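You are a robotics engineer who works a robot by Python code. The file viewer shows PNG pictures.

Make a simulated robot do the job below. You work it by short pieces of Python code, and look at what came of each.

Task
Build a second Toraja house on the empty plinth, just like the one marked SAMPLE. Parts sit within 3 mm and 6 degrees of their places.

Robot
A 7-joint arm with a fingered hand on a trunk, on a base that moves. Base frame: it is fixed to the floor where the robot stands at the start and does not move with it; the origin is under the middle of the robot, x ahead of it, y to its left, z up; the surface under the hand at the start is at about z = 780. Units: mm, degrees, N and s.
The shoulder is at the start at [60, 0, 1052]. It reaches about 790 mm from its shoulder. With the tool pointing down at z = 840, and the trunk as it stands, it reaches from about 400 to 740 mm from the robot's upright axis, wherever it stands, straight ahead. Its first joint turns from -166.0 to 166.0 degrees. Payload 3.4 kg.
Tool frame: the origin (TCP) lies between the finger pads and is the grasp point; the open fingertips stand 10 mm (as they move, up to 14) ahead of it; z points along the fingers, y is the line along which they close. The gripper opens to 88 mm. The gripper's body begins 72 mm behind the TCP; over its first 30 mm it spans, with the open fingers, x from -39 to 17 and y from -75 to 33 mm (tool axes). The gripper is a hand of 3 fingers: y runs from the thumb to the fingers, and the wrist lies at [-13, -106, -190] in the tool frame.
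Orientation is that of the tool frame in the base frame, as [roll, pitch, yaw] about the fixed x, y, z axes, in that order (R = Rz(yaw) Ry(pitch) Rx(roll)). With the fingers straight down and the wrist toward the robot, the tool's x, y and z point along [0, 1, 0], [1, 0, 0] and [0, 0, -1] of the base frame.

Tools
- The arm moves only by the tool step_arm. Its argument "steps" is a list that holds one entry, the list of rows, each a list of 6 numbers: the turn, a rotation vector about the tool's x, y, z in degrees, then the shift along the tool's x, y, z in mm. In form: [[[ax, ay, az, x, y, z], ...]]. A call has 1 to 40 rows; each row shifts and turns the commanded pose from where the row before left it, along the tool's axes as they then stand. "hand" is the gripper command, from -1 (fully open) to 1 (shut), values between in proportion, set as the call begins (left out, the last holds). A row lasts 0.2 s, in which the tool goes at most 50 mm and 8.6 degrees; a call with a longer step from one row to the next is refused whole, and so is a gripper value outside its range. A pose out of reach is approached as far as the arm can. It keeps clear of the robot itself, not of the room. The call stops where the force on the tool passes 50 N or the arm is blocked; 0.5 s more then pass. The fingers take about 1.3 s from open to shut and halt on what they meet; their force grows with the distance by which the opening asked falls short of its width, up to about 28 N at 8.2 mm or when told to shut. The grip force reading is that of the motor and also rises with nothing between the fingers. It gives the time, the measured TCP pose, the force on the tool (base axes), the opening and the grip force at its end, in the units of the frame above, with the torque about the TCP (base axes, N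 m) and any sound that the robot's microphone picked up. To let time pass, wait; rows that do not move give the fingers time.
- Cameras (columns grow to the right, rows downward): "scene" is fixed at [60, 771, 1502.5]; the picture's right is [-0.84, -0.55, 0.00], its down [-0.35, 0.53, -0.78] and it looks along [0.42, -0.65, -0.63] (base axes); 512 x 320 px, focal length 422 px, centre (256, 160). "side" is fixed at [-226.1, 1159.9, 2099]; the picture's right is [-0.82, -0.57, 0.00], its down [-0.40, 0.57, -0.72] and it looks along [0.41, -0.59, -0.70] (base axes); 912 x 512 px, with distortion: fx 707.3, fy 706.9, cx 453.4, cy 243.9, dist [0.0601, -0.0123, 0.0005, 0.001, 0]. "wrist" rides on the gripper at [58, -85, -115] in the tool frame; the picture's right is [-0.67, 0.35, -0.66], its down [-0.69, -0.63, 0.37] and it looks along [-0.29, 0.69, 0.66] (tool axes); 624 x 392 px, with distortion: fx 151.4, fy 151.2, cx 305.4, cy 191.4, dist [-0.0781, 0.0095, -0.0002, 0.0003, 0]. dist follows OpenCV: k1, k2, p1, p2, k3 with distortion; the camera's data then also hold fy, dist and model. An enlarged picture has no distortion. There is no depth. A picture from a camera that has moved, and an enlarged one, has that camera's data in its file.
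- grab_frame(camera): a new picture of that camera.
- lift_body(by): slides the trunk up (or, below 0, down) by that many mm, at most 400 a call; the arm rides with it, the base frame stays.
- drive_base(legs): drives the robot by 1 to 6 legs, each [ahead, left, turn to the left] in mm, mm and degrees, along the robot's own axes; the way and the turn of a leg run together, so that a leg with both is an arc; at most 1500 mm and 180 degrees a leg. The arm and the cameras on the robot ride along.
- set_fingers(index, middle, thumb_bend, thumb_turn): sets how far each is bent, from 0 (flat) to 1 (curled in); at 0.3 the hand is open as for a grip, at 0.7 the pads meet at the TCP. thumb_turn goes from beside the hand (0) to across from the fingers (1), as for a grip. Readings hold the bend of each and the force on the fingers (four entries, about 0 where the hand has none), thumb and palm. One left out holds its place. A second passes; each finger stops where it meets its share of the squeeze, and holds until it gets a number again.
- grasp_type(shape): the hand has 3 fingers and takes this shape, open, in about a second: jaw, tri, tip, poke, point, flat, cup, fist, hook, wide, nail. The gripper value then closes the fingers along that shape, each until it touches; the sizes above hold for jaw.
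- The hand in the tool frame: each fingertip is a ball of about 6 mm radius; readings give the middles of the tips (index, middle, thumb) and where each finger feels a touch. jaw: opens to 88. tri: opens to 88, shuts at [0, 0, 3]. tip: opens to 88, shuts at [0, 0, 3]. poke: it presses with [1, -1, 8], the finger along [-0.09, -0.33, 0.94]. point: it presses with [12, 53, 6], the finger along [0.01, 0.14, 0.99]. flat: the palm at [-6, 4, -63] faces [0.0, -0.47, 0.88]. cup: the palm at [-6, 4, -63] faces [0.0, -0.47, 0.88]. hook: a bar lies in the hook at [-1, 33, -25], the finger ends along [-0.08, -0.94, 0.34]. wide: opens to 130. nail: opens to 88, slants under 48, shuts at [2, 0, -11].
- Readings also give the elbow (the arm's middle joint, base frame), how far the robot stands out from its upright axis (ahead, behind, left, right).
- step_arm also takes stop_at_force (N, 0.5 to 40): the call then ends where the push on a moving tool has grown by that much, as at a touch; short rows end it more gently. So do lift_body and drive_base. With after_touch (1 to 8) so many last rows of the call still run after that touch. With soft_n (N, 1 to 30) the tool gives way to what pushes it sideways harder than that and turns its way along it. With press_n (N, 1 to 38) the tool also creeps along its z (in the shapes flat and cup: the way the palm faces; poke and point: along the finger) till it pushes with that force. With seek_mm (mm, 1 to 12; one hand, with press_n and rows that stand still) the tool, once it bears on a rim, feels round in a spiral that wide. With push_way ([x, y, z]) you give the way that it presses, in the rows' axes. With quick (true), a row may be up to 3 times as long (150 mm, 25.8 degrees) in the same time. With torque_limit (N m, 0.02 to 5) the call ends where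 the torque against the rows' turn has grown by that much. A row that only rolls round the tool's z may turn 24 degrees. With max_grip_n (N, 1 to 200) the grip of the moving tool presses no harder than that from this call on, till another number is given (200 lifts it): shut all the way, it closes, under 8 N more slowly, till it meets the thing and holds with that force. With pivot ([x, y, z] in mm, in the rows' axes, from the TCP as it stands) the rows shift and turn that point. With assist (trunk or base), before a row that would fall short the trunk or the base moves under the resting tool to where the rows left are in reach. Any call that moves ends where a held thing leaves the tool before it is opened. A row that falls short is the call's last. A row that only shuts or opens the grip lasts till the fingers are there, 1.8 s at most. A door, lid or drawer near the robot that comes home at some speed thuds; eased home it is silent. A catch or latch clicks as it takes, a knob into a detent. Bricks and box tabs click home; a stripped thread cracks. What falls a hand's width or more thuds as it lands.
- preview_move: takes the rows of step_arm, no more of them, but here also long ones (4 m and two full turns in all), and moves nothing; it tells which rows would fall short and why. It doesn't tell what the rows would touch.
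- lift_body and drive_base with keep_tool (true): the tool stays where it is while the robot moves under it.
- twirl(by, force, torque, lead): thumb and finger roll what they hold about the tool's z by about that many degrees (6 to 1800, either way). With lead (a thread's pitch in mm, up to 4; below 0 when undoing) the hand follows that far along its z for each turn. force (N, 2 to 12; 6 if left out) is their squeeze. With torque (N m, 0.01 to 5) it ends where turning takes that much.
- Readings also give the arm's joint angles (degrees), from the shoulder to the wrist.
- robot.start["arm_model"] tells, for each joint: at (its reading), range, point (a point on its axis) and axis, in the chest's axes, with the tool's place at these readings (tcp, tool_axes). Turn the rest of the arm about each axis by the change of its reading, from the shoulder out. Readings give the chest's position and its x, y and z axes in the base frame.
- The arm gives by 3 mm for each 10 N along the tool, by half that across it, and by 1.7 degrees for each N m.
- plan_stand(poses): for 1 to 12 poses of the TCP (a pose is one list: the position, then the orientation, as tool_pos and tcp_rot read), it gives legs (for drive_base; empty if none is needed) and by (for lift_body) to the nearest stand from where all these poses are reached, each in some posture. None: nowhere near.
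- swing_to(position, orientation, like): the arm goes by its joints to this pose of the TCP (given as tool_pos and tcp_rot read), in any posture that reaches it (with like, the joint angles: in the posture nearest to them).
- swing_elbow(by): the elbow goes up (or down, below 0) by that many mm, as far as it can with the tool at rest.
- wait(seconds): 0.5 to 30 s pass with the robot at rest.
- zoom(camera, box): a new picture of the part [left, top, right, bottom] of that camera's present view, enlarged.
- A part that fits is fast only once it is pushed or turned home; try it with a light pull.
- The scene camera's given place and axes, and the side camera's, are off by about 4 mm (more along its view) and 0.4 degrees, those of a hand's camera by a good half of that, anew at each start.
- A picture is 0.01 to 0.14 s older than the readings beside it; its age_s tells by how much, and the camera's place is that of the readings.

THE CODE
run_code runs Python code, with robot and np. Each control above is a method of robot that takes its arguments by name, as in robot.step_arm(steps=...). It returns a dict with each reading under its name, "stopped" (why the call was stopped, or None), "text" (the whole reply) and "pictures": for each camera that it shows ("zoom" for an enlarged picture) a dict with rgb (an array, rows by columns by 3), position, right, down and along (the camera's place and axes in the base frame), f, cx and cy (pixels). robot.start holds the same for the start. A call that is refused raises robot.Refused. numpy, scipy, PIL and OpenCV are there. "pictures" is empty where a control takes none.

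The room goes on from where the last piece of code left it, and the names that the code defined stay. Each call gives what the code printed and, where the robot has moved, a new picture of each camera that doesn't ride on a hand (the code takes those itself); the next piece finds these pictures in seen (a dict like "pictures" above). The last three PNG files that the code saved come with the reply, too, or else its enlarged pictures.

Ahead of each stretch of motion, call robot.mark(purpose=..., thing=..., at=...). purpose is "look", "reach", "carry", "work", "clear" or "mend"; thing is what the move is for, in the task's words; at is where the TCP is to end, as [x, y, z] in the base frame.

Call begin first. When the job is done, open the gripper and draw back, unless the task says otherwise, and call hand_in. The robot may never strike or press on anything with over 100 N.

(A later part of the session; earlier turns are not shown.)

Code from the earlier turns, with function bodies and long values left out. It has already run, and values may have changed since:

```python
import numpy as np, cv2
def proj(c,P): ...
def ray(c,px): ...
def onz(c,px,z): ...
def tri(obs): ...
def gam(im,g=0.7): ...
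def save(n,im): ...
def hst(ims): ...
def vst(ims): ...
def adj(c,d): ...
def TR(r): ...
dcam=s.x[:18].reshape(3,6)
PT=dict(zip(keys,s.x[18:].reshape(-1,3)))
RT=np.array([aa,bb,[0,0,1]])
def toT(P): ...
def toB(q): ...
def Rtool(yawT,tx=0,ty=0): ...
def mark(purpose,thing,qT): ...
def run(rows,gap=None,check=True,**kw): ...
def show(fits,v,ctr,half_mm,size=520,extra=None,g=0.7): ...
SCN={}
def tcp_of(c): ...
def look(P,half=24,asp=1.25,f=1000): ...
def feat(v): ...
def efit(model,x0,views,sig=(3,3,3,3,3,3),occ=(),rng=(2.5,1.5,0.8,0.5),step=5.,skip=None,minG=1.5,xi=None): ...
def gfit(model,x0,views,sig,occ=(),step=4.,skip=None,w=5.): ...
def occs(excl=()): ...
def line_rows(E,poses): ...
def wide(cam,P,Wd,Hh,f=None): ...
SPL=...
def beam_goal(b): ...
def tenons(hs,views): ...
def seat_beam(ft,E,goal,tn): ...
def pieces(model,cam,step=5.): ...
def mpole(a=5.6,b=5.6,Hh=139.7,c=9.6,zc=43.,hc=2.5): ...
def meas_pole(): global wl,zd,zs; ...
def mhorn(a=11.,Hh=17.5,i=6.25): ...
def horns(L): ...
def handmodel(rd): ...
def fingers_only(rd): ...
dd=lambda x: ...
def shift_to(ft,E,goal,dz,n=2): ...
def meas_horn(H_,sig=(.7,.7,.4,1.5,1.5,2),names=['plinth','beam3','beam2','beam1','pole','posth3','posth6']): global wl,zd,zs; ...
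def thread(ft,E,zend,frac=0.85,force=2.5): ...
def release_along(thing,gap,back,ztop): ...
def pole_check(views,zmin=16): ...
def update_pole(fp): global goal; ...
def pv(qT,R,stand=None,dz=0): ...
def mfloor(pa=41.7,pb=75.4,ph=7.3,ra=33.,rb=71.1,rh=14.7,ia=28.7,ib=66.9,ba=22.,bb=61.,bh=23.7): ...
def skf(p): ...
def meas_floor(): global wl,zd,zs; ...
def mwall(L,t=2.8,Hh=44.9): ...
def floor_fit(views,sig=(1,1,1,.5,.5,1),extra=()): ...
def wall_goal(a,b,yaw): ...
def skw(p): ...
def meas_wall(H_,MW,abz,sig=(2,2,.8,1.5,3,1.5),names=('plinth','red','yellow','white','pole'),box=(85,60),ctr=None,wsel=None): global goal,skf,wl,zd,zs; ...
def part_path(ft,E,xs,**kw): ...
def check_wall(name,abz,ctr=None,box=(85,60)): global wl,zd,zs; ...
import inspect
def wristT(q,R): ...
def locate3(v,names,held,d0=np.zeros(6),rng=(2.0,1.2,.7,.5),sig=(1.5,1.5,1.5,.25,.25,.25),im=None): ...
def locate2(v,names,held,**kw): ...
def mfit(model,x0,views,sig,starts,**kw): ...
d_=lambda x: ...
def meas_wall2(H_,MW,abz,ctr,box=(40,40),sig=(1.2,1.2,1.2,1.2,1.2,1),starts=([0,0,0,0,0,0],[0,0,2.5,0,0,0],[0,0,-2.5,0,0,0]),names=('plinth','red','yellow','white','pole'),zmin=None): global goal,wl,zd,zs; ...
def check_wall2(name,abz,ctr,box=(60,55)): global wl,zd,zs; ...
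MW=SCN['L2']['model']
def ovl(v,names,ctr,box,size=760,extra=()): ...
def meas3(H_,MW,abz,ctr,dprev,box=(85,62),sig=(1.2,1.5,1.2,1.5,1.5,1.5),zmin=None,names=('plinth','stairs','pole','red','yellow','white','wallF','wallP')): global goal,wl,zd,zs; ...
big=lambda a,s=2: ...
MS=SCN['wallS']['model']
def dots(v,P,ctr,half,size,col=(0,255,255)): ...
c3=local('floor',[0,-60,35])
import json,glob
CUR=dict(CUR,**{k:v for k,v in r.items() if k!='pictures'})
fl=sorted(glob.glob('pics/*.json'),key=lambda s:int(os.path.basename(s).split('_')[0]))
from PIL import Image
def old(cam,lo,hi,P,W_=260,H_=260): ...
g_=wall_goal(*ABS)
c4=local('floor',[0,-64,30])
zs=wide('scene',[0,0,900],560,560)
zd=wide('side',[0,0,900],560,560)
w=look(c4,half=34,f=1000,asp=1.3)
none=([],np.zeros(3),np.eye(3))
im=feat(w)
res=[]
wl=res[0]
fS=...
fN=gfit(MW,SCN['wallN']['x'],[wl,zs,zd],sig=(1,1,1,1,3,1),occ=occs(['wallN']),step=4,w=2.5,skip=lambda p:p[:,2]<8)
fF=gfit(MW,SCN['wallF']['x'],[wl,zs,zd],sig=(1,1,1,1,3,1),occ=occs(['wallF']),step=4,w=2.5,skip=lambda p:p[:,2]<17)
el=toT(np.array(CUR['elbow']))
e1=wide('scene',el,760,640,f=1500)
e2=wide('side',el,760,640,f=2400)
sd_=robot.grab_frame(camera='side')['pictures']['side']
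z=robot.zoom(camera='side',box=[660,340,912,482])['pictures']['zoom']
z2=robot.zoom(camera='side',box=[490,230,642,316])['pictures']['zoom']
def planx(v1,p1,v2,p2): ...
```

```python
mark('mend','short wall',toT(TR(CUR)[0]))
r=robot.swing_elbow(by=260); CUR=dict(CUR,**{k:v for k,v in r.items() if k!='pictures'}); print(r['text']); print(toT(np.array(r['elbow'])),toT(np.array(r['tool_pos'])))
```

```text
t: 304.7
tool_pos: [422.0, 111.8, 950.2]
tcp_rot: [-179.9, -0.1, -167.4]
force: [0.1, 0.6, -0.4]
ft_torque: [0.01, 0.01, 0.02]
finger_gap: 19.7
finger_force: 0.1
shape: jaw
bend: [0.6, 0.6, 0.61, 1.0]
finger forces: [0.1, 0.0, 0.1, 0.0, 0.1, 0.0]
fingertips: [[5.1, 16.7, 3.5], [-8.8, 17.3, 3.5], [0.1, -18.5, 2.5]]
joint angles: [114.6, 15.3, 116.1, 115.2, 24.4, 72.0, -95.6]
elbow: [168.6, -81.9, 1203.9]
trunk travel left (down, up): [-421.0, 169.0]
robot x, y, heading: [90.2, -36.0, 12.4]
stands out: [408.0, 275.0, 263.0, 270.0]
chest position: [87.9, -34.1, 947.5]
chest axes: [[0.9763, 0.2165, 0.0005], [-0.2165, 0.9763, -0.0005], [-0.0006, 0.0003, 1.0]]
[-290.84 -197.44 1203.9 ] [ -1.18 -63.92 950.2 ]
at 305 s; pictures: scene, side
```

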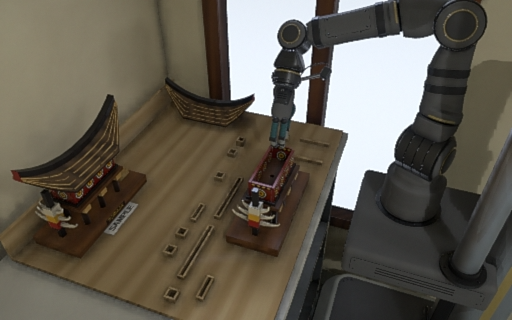

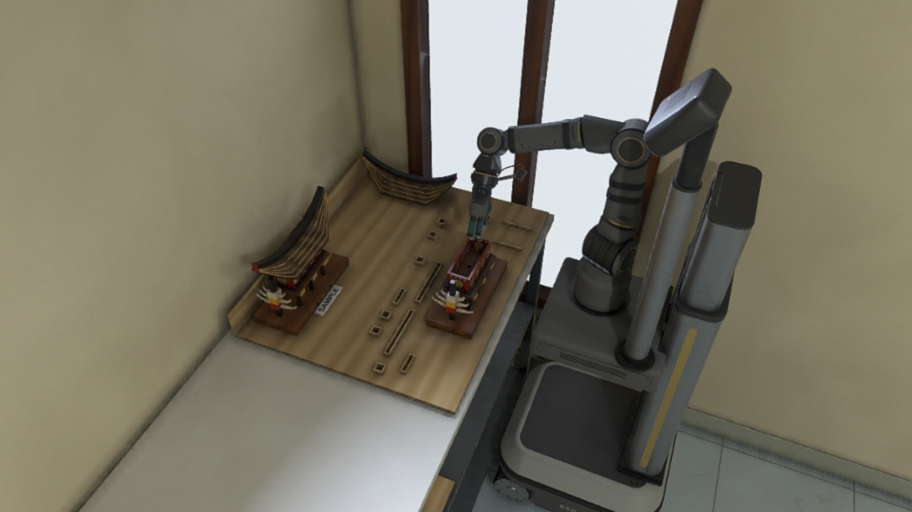

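```python
E=TR(CUR); R=Rtool(90); mark('mend','short wall',[-1.8,-54,925])
pts=[[-1.5,-67.5,943],[-1.8,-69.5,935],[-1.8,-69.5,928.5],[-1.8,-67,925.2],[-1.8,-63,925],[-1.8,-59.5,925],[-1.8,-56.5,925],[-1.8,-54.3,925]]
r=run(line_rows(E,[(np.array(q,float),R) for q in pts]),stop_at_force=2.0)
def chk(names,ctr=c4,box=(45,42)):
    global wl,zs,zd
    w=look(ctr,half=34,f=1000,asp=1.3); im=feat(w); res=[]
    for d0 in [np.zeros(6),[1,1,0,0,0,0],[-1,-1,0,0,0,0]]:
        res.append(locate3(w,['plinth','stairs','wallF','wallP','wallN'],none,np.array(d0,float),rng=(2,1.0,.7,.5),sig=(1.2,1.2,1.2,.2,.2,.2),im=im))
    res.sort(key=lambda c:-c['score']); wl=res[0]; print(wl['score'],wl['n'],wl['d']); zs=wide('scene',[0,0,900],560,560); zd=wide('side',[0,0,900],560,560)
chk([])
fS=mfit(MS,g_+[0,0,1.5,0,0,0],[wl,zs,zd],(1.5,1,1,4,2,2),([0,0,0,0,0,0],[0,0,0,3,0,0],[0,0,0,7,0,0]),occ=occs(['wallS']),step=2.5,w=2.5,skip=lambda p:p[:,2]<7)
for f in fS: print(f['score'],f['x']-g_,f['sd'],f['txt'])
save('a.png',hst([show([fS[0]],wl,toB(c4),(45,42),size=800),show([fS[0]],zs,toB(c3),(42,42),size=600)]))
```

```text
t=307.1 T=[ -1.33 -55.9  924.2 ] yaw=90.0 rot=[-179.8, -0.2, -167.4] F=[0.2, -0.3, 1.5] gap=19.7 ff=[0.1, 0.0, 0.1, 0.1, 0.1, 0.1] q=[112.7, 12.6, 113.9, 118.6, 27.5, 68.1, -99.2] stop=None
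187 256 [ 0.65  0.4   0.42 -0.12  0.11  0.39]
38 [-1.34 -0.11  1.46 -2.23 -0.17 -0.69] [0.29 0.62 0.07 0.82 0.31 0.32] [n=20 in=1.00 med=0.07] [n=11 in=0.82 med=0.10] [n=12 in=0.75 med=0.14]
26 [-2.3  -0.92  1.44  3.95 -0.13 -0.79] [0.35 0.84 0.09 1.08 0.4  0.46] [n=15 in=0.60 med=0.08] [n=9 in=1.00 med=0.06] [n=9 in=0.89 med=0.04]
20 [-0.   -1.85 -1.65  0.05 -0.89 -1.42] [1.5  0.74 0.1  0.99 0.43 0.47] [n=13 in=1.00 med=0.07] [n=8 in=0.25 med=0.50] [n=9 in=0.56 med=0.13]
at 308 s; pictures: scene, side, a.png
```

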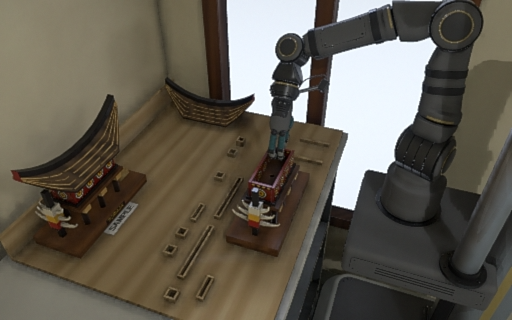

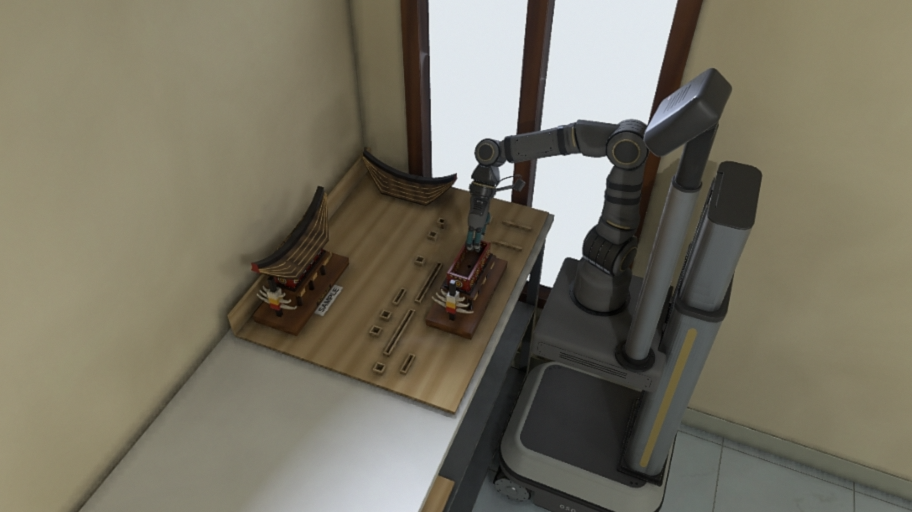

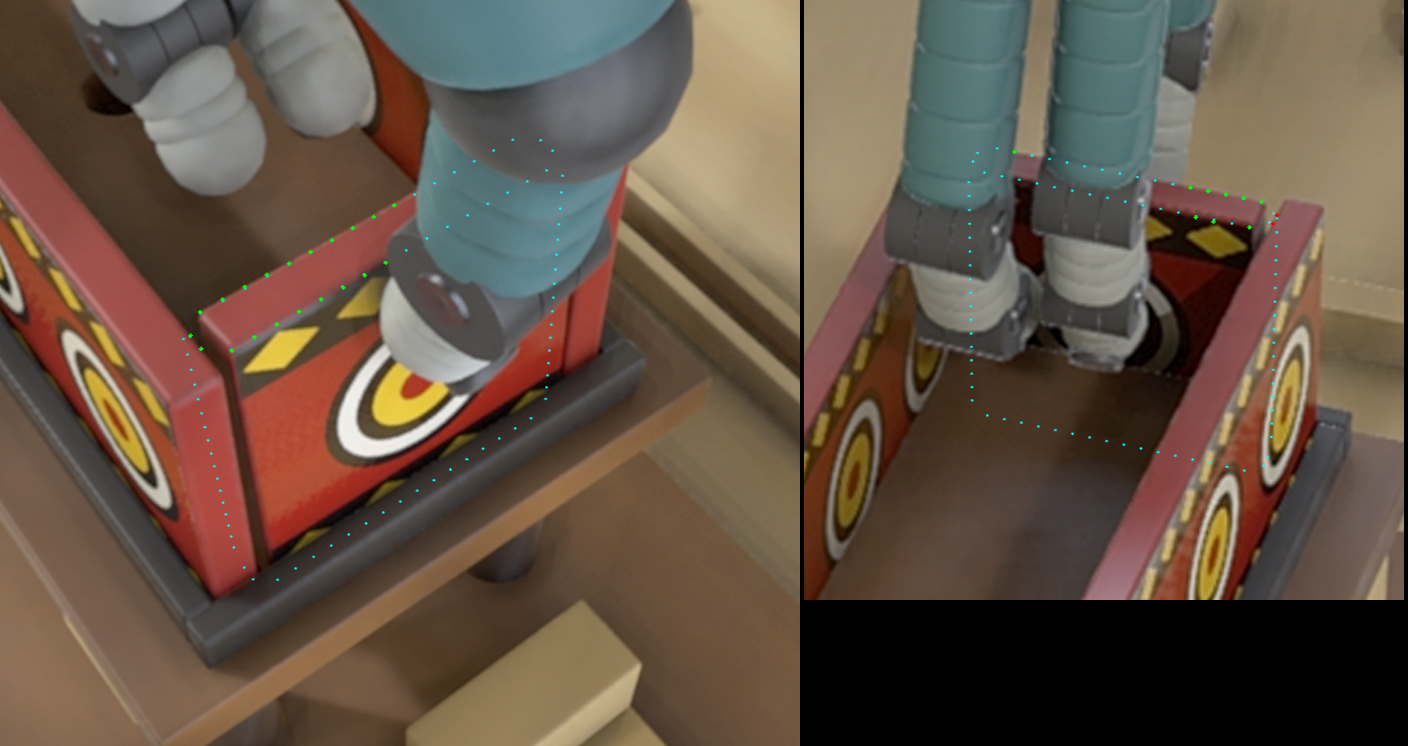

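```python
RC=np.array([298.2,-308.2,850.]); r1=wide('scene',RC,800,480); r2=wide('side',RC,800,480)
save('a.png',np.vstack([big(gam(r1['rgb'])),big(gam(r2['rgb']))])[::1])
print({k:toT(PT[k]) for k in ('rn1','rn2','rf1','rf2','sr1','sr2','sr3','sr4')}); print(SPL); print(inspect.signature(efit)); 
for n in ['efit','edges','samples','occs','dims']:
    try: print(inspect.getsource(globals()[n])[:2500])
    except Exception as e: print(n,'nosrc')
```

```text
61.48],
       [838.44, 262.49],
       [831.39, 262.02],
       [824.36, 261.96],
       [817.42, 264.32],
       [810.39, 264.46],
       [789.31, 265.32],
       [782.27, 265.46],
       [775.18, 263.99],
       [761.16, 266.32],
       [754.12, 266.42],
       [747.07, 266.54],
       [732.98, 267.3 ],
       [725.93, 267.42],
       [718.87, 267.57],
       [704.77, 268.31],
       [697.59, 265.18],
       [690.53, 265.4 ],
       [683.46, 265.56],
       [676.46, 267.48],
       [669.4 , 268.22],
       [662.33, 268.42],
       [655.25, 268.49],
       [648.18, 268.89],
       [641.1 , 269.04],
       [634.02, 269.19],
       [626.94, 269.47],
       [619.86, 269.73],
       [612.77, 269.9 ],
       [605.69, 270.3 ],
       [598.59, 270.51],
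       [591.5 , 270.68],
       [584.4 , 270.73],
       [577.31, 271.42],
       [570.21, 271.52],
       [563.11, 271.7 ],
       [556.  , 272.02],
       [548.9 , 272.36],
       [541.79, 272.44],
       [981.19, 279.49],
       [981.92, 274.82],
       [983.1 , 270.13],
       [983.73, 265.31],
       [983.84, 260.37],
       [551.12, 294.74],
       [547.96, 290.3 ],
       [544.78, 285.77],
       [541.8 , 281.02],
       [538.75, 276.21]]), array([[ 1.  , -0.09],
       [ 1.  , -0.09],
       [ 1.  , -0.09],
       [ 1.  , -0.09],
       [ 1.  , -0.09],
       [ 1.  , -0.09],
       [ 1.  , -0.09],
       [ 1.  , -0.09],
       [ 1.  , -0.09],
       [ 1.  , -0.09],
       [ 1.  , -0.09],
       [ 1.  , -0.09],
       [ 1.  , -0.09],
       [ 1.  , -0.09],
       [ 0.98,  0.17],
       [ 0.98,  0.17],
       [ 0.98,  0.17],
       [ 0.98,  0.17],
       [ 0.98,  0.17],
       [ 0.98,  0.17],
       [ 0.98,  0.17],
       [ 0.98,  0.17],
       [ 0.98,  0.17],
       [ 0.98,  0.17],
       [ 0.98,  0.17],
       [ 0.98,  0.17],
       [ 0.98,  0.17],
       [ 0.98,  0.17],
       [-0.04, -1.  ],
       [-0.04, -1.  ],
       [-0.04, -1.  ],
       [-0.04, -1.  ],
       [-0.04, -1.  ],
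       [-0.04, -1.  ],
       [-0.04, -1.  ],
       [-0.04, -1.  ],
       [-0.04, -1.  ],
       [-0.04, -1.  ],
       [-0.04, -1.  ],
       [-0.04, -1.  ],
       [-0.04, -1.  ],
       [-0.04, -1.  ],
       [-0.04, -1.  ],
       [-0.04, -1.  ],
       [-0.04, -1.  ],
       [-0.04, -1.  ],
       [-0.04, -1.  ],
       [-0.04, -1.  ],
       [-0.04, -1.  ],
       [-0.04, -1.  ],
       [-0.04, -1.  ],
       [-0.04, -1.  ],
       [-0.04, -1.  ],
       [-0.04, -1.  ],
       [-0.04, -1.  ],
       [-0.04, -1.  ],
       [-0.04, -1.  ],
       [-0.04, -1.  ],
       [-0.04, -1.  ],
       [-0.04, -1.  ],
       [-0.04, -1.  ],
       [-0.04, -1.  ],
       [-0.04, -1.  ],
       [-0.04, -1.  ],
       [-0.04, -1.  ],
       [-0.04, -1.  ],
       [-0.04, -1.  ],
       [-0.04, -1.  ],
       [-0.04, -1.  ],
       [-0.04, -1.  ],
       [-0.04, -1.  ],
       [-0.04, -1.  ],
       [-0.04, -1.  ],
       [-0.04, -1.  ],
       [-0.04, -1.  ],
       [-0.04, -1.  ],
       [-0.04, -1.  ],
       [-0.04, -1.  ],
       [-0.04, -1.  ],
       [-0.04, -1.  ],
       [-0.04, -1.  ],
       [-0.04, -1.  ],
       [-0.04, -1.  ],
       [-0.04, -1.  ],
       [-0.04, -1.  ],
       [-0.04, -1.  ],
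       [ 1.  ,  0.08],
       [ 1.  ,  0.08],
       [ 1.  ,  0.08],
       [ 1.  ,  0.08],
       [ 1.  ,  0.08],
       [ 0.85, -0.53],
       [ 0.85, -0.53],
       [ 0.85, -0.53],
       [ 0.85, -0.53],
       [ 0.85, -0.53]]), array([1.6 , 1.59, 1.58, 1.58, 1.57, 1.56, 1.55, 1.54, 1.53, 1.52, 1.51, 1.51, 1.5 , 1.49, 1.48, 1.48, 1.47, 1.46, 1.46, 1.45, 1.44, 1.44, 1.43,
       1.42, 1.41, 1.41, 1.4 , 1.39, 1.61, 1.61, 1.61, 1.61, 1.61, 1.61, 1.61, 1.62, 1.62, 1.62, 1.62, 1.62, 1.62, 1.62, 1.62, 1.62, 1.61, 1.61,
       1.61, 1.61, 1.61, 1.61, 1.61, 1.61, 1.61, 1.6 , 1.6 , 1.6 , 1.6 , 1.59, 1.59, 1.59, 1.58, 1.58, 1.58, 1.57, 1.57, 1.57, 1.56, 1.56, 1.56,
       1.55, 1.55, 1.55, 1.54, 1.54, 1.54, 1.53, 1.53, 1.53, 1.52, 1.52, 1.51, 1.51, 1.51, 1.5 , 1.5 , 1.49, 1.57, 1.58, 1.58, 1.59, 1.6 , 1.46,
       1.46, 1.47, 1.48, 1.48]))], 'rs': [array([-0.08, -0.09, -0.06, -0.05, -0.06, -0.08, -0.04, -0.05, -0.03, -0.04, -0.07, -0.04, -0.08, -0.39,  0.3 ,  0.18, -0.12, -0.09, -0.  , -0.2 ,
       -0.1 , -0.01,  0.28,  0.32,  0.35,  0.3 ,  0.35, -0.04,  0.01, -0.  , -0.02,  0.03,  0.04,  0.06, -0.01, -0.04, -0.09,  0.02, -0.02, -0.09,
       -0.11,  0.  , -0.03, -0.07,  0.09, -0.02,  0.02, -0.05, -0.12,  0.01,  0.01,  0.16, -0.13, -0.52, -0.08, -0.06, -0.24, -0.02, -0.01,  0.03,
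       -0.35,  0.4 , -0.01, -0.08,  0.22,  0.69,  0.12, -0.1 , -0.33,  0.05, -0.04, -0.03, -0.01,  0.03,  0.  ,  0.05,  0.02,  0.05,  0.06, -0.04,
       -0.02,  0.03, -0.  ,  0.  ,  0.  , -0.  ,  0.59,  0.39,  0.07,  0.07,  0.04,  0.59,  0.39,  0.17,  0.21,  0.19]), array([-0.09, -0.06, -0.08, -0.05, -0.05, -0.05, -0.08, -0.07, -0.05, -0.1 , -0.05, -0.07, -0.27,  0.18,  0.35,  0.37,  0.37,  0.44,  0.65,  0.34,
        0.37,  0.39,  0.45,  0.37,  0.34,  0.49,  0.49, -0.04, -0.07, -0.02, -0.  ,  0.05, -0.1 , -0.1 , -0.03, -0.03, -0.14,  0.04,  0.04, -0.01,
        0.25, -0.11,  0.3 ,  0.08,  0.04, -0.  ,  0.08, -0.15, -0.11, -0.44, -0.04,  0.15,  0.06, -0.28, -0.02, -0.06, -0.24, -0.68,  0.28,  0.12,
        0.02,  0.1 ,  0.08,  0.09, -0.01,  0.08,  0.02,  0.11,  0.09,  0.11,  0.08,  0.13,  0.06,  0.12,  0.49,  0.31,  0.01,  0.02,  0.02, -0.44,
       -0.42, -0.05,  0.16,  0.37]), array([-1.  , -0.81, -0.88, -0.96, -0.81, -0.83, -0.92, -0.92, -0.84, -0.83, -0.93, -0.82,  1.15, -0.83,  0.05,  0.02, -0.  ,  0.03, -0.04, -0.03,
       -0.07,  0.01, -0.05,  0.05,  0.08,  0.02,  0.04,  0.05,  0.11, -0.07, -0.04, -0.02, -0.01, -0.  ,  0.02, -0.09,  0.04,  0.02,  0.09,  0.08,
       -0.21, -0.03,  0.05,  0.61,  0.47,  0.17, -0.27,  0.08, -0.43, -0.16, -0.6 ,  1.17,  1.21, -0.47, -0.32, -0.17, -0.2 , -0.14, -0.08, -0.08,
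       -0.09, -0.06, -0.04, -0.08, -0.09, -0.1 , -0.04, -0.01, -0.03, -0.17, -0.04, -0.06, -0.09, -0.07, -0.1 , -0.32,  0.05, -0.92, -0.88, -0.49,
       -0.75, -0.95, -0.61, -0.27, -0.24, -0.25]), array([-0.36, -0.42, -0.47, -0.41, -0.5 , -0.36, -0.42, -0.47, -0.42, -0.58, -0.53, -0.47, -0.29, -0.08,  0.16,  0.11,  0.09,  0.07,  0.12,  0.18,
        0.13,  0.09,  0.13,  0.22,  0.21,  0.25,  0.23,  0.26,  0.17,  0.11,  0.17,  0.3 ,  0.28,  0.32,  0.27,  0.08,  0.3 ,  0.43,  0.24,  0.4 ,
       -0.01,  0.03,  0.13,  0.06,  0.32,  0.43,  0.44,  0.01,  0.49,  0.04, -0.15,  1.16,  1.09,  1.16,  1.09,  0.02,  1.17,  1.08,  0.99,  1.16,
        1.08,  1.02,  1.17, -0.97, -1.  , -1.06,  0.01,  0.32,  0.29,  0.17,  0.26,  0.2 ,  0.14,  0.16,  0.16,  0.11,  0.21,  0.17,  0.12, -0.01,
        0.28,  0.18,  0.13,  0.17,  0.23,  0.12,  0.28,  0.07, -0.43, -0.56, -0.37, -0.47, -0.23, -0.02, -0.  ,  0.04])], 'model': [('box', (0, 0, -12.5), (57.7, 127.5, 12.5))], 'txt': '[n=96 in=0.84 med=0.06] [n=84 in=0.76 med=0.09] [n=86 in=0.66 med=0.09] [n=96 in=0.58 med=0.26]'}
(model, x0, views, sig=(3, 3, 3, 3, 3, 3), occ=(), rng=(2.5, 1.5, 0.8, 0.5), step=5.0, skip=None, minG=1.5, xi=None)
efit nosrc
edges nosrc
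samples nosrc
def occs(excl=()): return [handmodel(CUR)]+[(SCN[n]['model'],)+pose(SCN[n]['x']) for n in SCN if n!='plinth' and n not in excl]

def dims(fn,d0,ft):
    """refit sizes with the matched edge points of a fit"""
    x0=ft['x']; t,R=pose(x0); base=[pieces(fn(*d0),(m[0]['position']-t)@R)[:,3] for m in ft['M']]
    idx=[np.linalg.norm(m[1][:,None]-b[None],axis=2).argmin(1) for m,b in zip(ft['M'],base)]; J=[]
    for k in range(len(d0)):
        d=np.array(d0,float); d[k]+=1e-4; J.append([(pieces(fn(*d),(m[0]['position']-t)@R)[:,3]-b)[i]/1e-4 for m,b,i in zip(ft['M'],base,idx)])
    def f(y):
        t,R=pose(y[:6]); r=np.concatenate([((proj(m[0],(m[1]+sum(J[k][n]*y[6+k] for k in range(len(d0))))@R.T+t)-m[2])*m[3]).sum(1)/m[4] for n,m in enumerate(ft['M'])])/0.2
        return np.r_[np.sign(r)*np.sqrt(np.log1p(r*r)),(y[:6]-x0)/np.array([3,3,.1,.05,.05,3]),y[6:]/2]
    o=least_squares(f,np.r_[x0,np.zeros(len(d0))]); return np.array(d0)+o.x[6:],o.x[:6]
at 308 s; pictures: a.png
```

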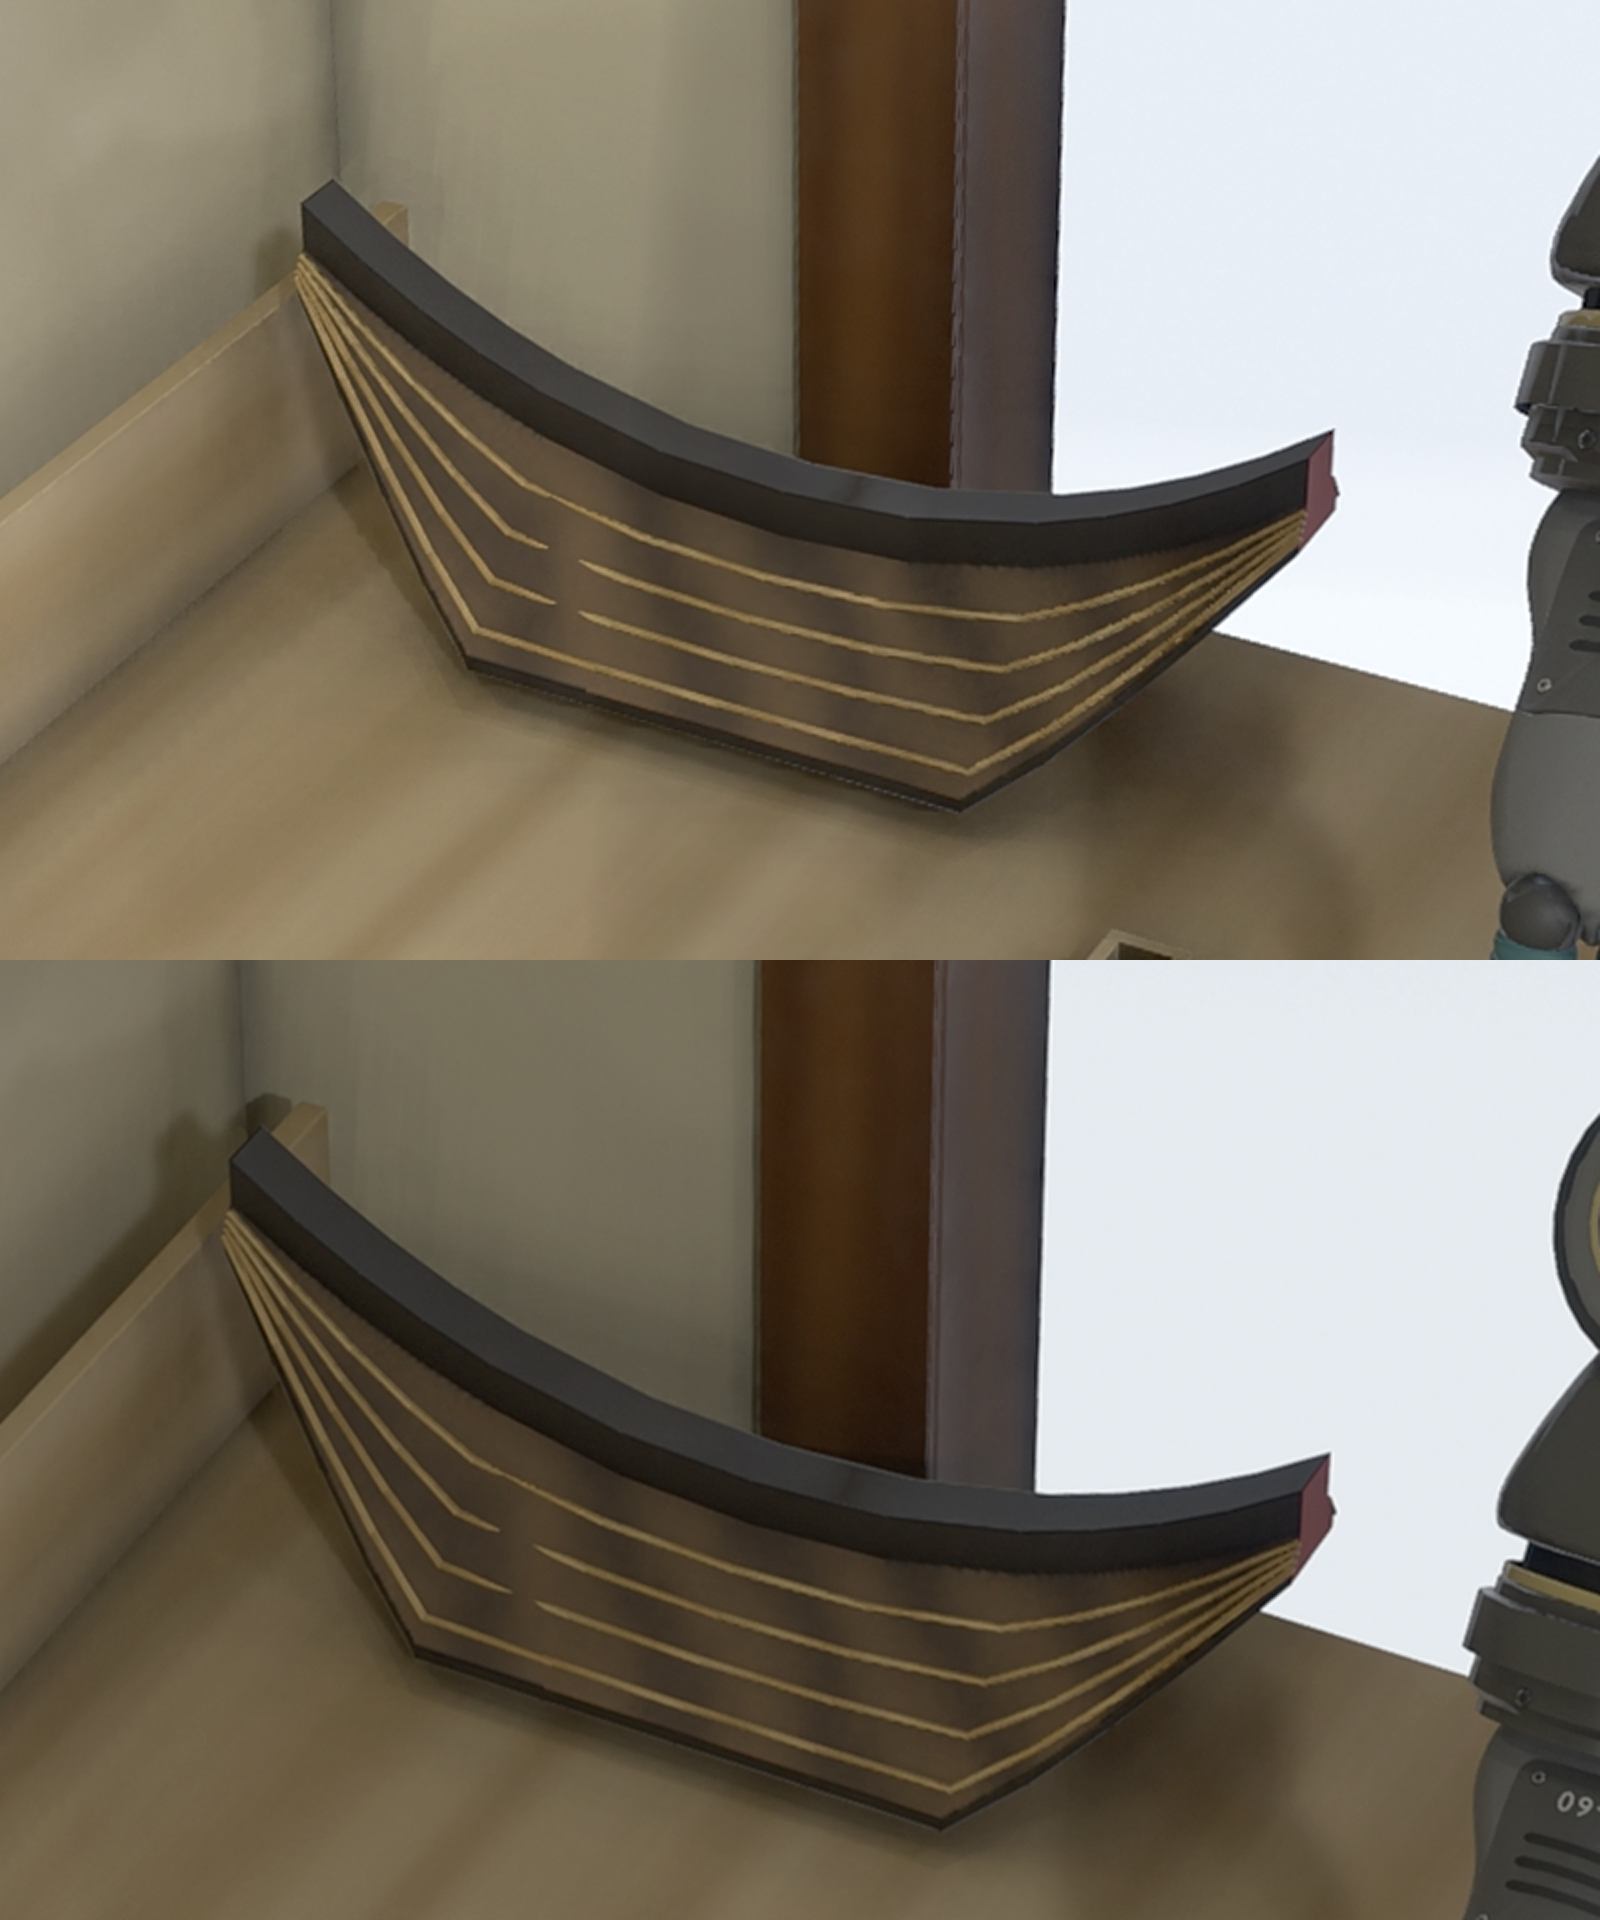

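```python
print({k:toT(PT[k]) for k in ('rn1','rn2','rf1','rf2','sr1','sr2','sr3','sr4')}); print(SPL['x'])
c=toT((PT['sr3']+PT['sr4'])/2)
try:
    w=look(c-[0,-40,50],half=22,f=900,asp=1.2); save('a.png',gam(w['rgb']))
except Exception as e: print(e)
wr=robot.grab_frame(camera='wrist')['pictures']['wrist']; save('b.png',big(gam(wr['rgb'])))
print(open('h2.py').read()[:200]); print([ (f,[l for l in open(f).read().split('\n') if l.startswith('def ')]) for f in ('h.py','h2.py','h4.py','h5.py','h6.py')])
```

```text
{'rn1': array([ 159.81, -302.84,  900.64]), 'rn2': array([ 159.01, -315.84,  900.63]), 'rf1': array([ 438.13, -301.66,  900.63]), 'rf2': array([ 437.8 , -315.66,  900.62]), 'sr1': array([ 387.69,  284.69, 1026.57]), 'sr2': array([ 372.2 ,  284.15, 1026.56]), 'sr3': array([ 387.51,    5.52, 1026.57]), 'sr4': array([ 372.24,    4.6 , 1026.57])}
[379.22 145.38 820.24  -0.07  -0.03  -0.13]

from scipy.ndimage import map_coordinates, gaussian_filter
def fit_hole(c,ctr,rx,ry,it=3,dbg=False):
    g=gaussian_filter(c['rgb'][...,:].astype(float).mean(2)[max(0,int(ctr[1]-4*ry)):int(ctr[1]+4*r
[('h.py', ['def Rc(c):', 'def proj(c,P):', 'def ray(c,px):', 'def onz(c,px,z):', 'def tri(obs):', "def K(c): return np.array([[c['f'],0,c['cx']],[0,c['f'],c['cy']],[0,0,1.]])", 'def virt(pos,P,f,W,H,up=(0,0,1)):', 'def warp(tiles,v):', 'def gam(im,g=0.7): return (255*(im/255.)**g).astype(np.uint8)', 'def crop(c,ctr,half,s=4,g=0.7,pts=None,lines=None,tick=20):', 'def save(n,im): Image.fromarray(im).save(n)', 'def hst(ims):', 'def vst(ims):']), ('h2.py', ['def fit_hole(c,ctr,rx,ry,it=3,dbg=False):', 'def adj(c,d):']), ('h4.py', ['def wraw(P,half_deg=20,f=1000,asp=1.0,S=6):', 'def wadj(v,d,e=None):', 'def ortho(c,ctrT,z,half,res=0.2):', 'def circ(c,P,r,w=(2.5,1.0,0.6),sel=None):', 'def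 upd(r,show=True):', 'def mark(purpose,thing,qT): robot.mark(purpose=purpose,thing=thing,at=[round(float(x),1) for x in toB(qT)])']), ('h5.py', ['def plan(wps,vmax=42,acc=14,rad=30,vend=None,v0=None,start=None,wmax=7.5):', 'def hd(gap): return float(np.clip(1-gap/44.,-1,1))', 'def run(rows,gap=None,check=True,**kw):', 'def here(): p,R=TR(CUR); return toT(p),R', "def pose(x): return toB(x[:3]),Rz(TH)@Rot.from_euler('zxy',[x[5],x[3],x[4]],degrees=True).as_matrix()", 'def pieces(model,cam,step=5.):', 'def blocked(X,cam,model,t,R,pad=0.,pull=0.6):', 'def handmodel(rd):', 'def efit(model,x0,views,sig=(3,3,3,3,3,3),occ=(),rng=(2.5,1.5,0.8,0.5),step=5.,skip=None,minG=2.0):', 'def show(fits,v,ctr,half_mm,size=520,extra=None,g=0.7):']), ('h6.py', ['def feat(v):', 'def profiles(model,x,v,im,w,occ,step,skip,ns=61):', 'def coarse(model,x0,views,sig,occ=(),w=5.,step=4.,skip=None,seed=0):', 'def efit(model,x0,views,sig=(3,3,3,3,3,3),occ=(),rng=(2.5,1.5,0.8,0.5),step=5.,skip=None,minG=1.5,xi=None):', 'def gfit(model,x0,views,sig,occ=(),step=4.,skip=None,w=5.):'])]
at 308 s; pictures: a.png, b.png
```

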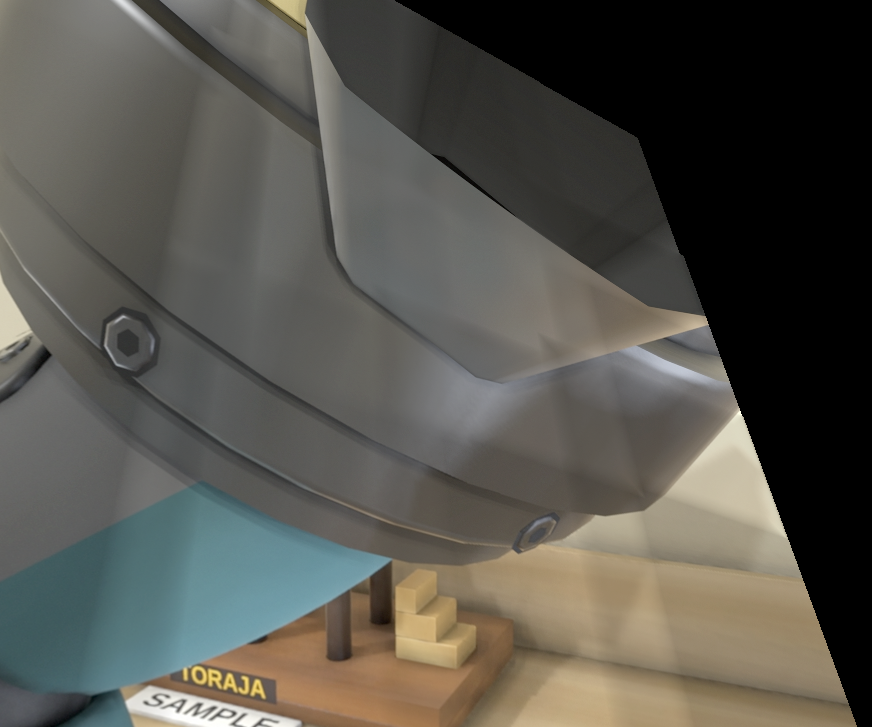

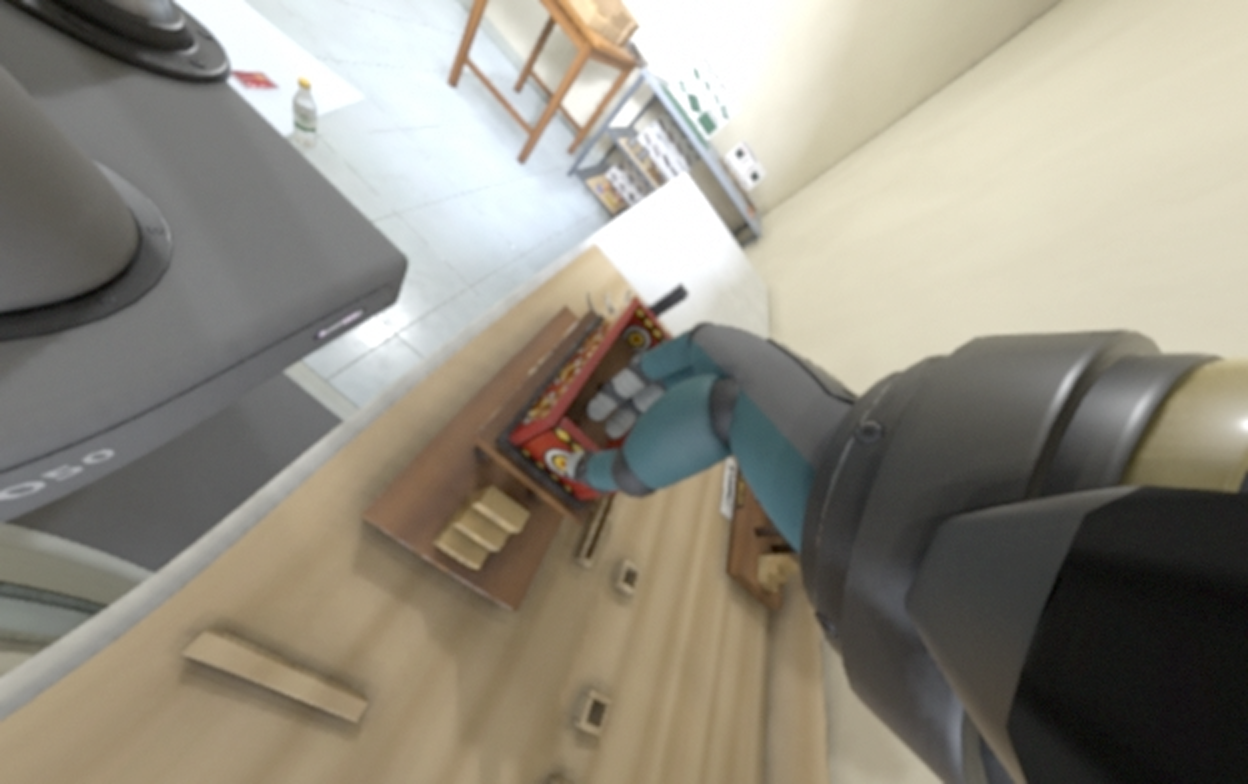

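```python
Pq=toB([380,4,1016]); ims=[]; cand=[]
for s in fl:
    if 'wrist' not in s: continue
    j=json.load(open(s)); j={k:(np.array(v) if isinstance(v,list) else v) for k,v in j.items()}; pos=toT(j['position'])
    d=Pq-j['position']; d/=np.linalg.norm(d)
    if pos[1]<-40 and d@j['along']>0.3:
        try: q=np.ravel(proj(j,Pq))
        except Exception as e: continue
        if 20<q[0]<604 and 20<q[1]<372: cand.append((s,pos,q))
print(len(cand)); last=None
for s,pos,q in cand:
    if last is not None and np.linalg.norm(pos-last)<15: continue
    last=pos; im=np.array(Image.open(s[:-4]+'png').convert('RGB')); x,y=int(q[0]),int(q[1]); c_=cv2.resize(im[y-20:y+20,x-20:x+20],(200,200),interpolation=cv2.INTER_CUBIC); ims.append(gam(c_)); print(s,np.round(pos))
ims=ims[:21]+[np.zeros((200,200,3),np.uint8)]*(21-len(ims[:21])); save('a.png',np.vstack([np.hstack(ims[i:i+7]) for i in (0,7,14)]))
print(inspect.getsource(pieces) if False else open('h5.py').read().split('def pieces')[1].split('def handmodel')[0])
```

```text
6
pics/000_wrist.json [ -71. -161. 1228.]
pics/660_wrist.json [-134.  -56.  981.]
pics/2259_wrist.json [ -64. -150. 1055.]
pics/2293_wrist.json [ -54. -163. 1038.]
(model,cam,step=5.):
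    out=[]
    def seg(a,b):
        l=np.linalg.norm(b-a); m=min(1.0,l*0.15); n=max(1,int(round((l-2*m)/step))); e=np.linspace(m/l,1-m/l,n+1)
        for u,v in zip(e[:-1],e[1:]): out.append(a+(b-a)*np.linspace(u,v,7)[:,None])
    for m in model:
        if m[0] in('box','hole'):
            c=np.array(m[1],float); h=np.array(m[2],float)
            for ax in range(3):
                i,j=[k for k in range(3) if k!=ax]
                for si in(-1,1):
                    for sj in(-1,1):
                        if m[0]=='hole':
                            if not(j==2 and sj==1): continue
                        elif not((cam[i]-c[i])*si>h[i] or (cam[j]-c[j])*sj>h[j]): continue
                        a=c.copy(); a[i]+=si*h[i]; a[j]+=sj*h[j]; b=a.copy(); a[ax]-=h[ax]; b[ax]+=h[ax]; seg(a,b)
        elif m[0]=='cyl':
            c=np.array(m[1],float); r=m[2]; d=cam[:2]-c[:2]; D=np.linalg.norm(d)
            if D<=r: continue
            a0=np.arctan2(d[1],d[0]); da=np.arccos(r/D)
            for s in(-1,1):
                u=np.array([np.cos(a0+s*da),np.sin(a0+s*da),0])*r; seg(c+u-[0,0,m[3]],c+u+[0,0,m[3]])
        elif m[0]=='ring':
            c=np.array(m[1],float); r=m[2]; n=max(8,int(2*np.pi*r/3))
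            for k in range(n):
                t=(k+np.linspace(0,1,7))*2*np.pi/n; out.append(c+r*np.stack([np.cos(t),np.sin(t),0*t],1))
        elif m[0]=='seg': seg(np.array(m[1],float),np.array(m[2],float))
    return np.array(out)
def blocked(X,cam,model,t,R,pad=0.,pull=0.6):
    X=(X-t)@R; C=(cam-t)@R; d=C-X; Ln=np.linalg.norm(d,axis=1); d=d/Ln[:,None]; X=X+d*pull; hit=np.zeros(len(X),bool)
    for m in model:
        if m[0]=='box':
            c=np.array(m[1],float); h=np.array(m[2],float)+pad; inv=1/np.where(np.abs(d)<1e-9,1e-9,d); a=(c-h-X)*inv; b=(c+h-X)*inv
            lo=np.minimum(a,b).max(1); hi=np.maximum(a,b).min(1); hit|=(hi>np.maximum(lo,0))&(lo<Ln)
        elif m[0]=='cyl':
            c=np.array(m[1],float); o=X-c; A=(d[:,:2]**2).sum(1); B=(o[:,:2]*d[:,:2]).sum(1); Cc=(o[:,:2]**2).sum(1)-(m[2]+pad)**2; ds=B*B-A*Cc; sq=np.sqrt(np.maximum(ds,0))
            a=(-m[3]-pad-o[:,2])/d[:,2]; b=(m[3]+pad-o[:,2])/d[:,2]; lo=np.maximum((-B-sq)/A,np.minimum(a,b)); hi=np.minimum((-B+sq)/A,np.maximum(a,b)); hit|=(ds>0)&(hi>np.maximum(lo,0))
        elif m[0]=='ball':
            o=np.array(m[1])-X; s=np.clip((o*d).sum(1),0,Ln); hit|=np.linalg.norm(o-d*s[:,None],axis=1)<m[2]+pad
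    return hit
at 308 s; pictures: a.png
```

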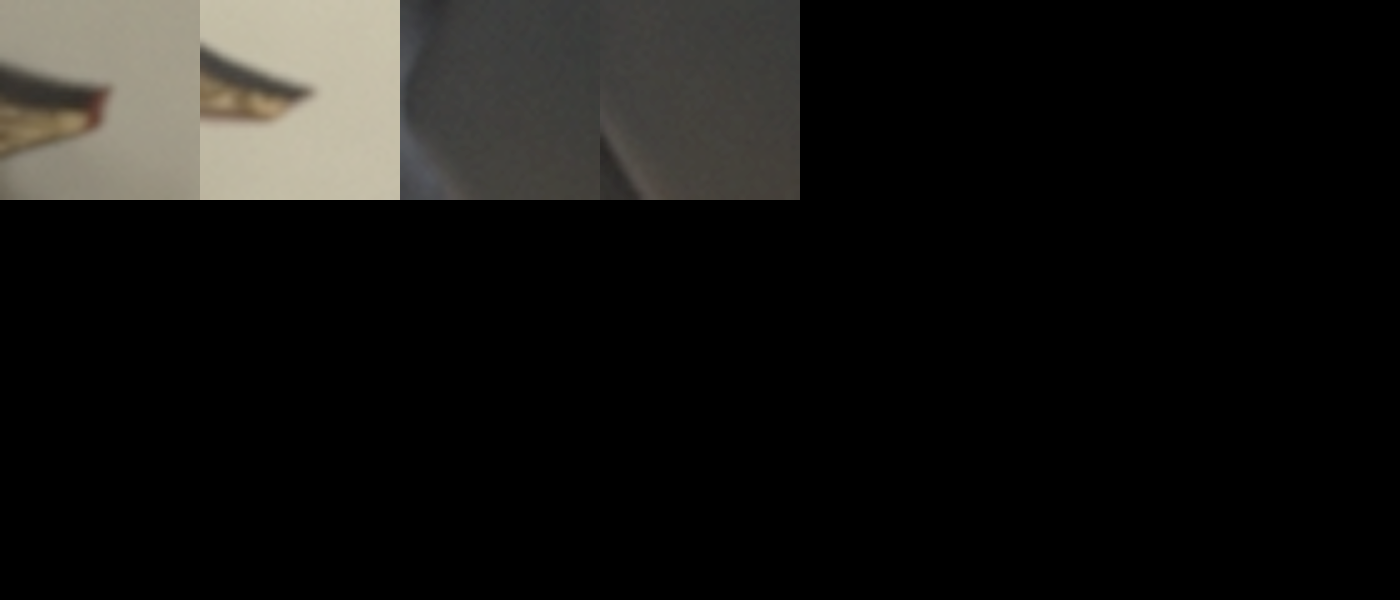

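```python
def onplane(v,px,ax,val):
    d=RT@np.ravel(ray(v,np.array([px],float))); o=toT(v['position']); return o+d*(val-o[ax])/d[ax]
h2=lambda p,off=0:((p[0]+.5)/2-.5,(p[1]-off+.5)/2-.5)
for p_ in [(301,203),(405,289),(530,372),(650,437),(775,490),(903,517),(1035,523),(1170,502),(1308,460),(303,254),(1306,512),(775,535),(903,560),(1035,566)]: print('scene',p_,onplane(r1,h2(p_),1,-301.6))
for p_ in [(231,1161),(880,1512),(1025,1531),(1301,1492),(231,1208),(1299,1542),(880,1556)]: print('side',p_,onplane(r2,h2(p_,960),1,-301.6))
for a_,b_ in [((468,668),(415,1656)),((960,811),(941,1831)),((301,203),(231,1161)),((332,179),(262,1127)),((1308,460),(1301,1492)),((1334,429),(1330,1453))]:
    print(toT(tri([(r1,h2(a_)),(r2,h2(b_,960))])[0]) if isinstance(tri([(r1,h2(a_)),(r2,h2(b_,960))]),tuple) else toT(tri([(r1,h2(a_)),(r2,h2(b_,960))])))
SC_=np.array([379.5,145,965.]); s1=wide('scene',SC_,760,560); s2=wide('side',SC_,760,560)
save('a.png',np.vstack([big(gam(s1['rgb'])),big(gam(s2['rgb']))]))
```

```text
scene (301, 203) [ 438.91 -301.6   900.43]
scene (405, 289) [ 408.52 -301.6   882.92]
scene (530, 372) [ 372.   -301.6   868.02]
scene (650, 437) [ 337.22 -301.6   858.18]
scene (775, 490) [ 301.48 -301.6   852.39]
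scene (903, 517) [ 265.6  -301.6   854.46]
scene (1035, 523) [ 229.65 -301.6   862.74]
scene (1170, 502) [ 194.26 -301.6   878.49]
scene (1308, 460) [ 159.67 -301.6   899.53]
scene (303, 254) [ 439.21 -301.6   885.52]
scene (1306, 512) [ 159.43 -301.6   885.35]
scene (775, 535) [ 301.54 -301.6   839.17]
scene (903, 560) [ 265.48 -301.6   841.99]
scene (1035, 566) [ 229.36 -301.6   850.5 ]
side (231, 1161) [ 438.52 -301.6   900.16]
side (880, 1512) [ 265.66 -301.6   855.39]
side (1025, 1531) [ 228.21 -301.6   863.28]
side (1301, 1492) [ 159.75 -301.6   899.56]
side (231, 1208) [ 439.11 -301.6   885.99]
side (1299, 1542) [ 159.58 -301.6   885.01]
side (880, 1556) [ 265.49 -301.6   842.15]
[ 370.11 -262.93  801.01]
[ 228.04 -258.43  804.47]
[ 437.54 -299.76  901.65]
[ 437.94 -315.39  901.34]
[ 159.77 -301.76  899.43]
[ 159.48 -317.18  899.97]
at 308 s; pictures: none, as the robot has not moved
```

```python
def MR(hw=7.2,Lh=139.5,z0=49.5,zt=97.3,p=2.0,ew=46.5,el=70.,tipz=82.,sides=(-1,),rb=False):
    m=[]; ys=np.linspace(-1,1,9); zz=z0+(zt-z0)*np.abs(ys)**p
    for s in (-1,1):
        for i in range(8): m.append(('seg',(s*hw,ys[i]*Lh,zz[i]),(s*hw,ys[i+1]*Lh,zz[i+1])))
        m.append(('seg',(-hw,s*Lh,zt),(hw,s*Lh,zt)))
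    for s in sides:
        m.append(('seg',(s*ew,-el,0),(s*ew,el,0)))
        for e in (-1,1): m.append(('seg',(s*hw,e*Lh,zt),(s*hw,e*Lh,zt-13)))
    return m
xr0=np.array([299.1,-308.6,802.7,0,0,-90.]); xs0=np.array([379.5,145.,927.7,0,0,0])
fr=gfit(MR(),xr0,[r1,r2],sig=(2,2,.5,.3,.3,2),step=5,w=4); print(fr['x'],fr['txt'])
fsm=gfit(MR(),xs0,[s1,s2],sig=(1,1,2,.3,.3,1),step=5,w=4); print(fsm['x'],fsm['txt'])
save('a.png',vst([show([fr],r1,toB([299,-308,850]),(160,75),size=1400),show([fsm],s1,toB([379.5,145,975]),(160,110),size=1400)]))
```

```text
[ 299.44 -307.78  802.89   -0.22   -0.32  -89.96] [n=135 in=0.39 med=0.41] [n=143 in=0.38 med=0.38]
[380.64 145.25 929.28  -0.22  -1.43  -0.05] [n=127 in=0.47 med=0.34] [n=142 in=0.54 med=0.28]
at 308 s; pictures: a.png
```

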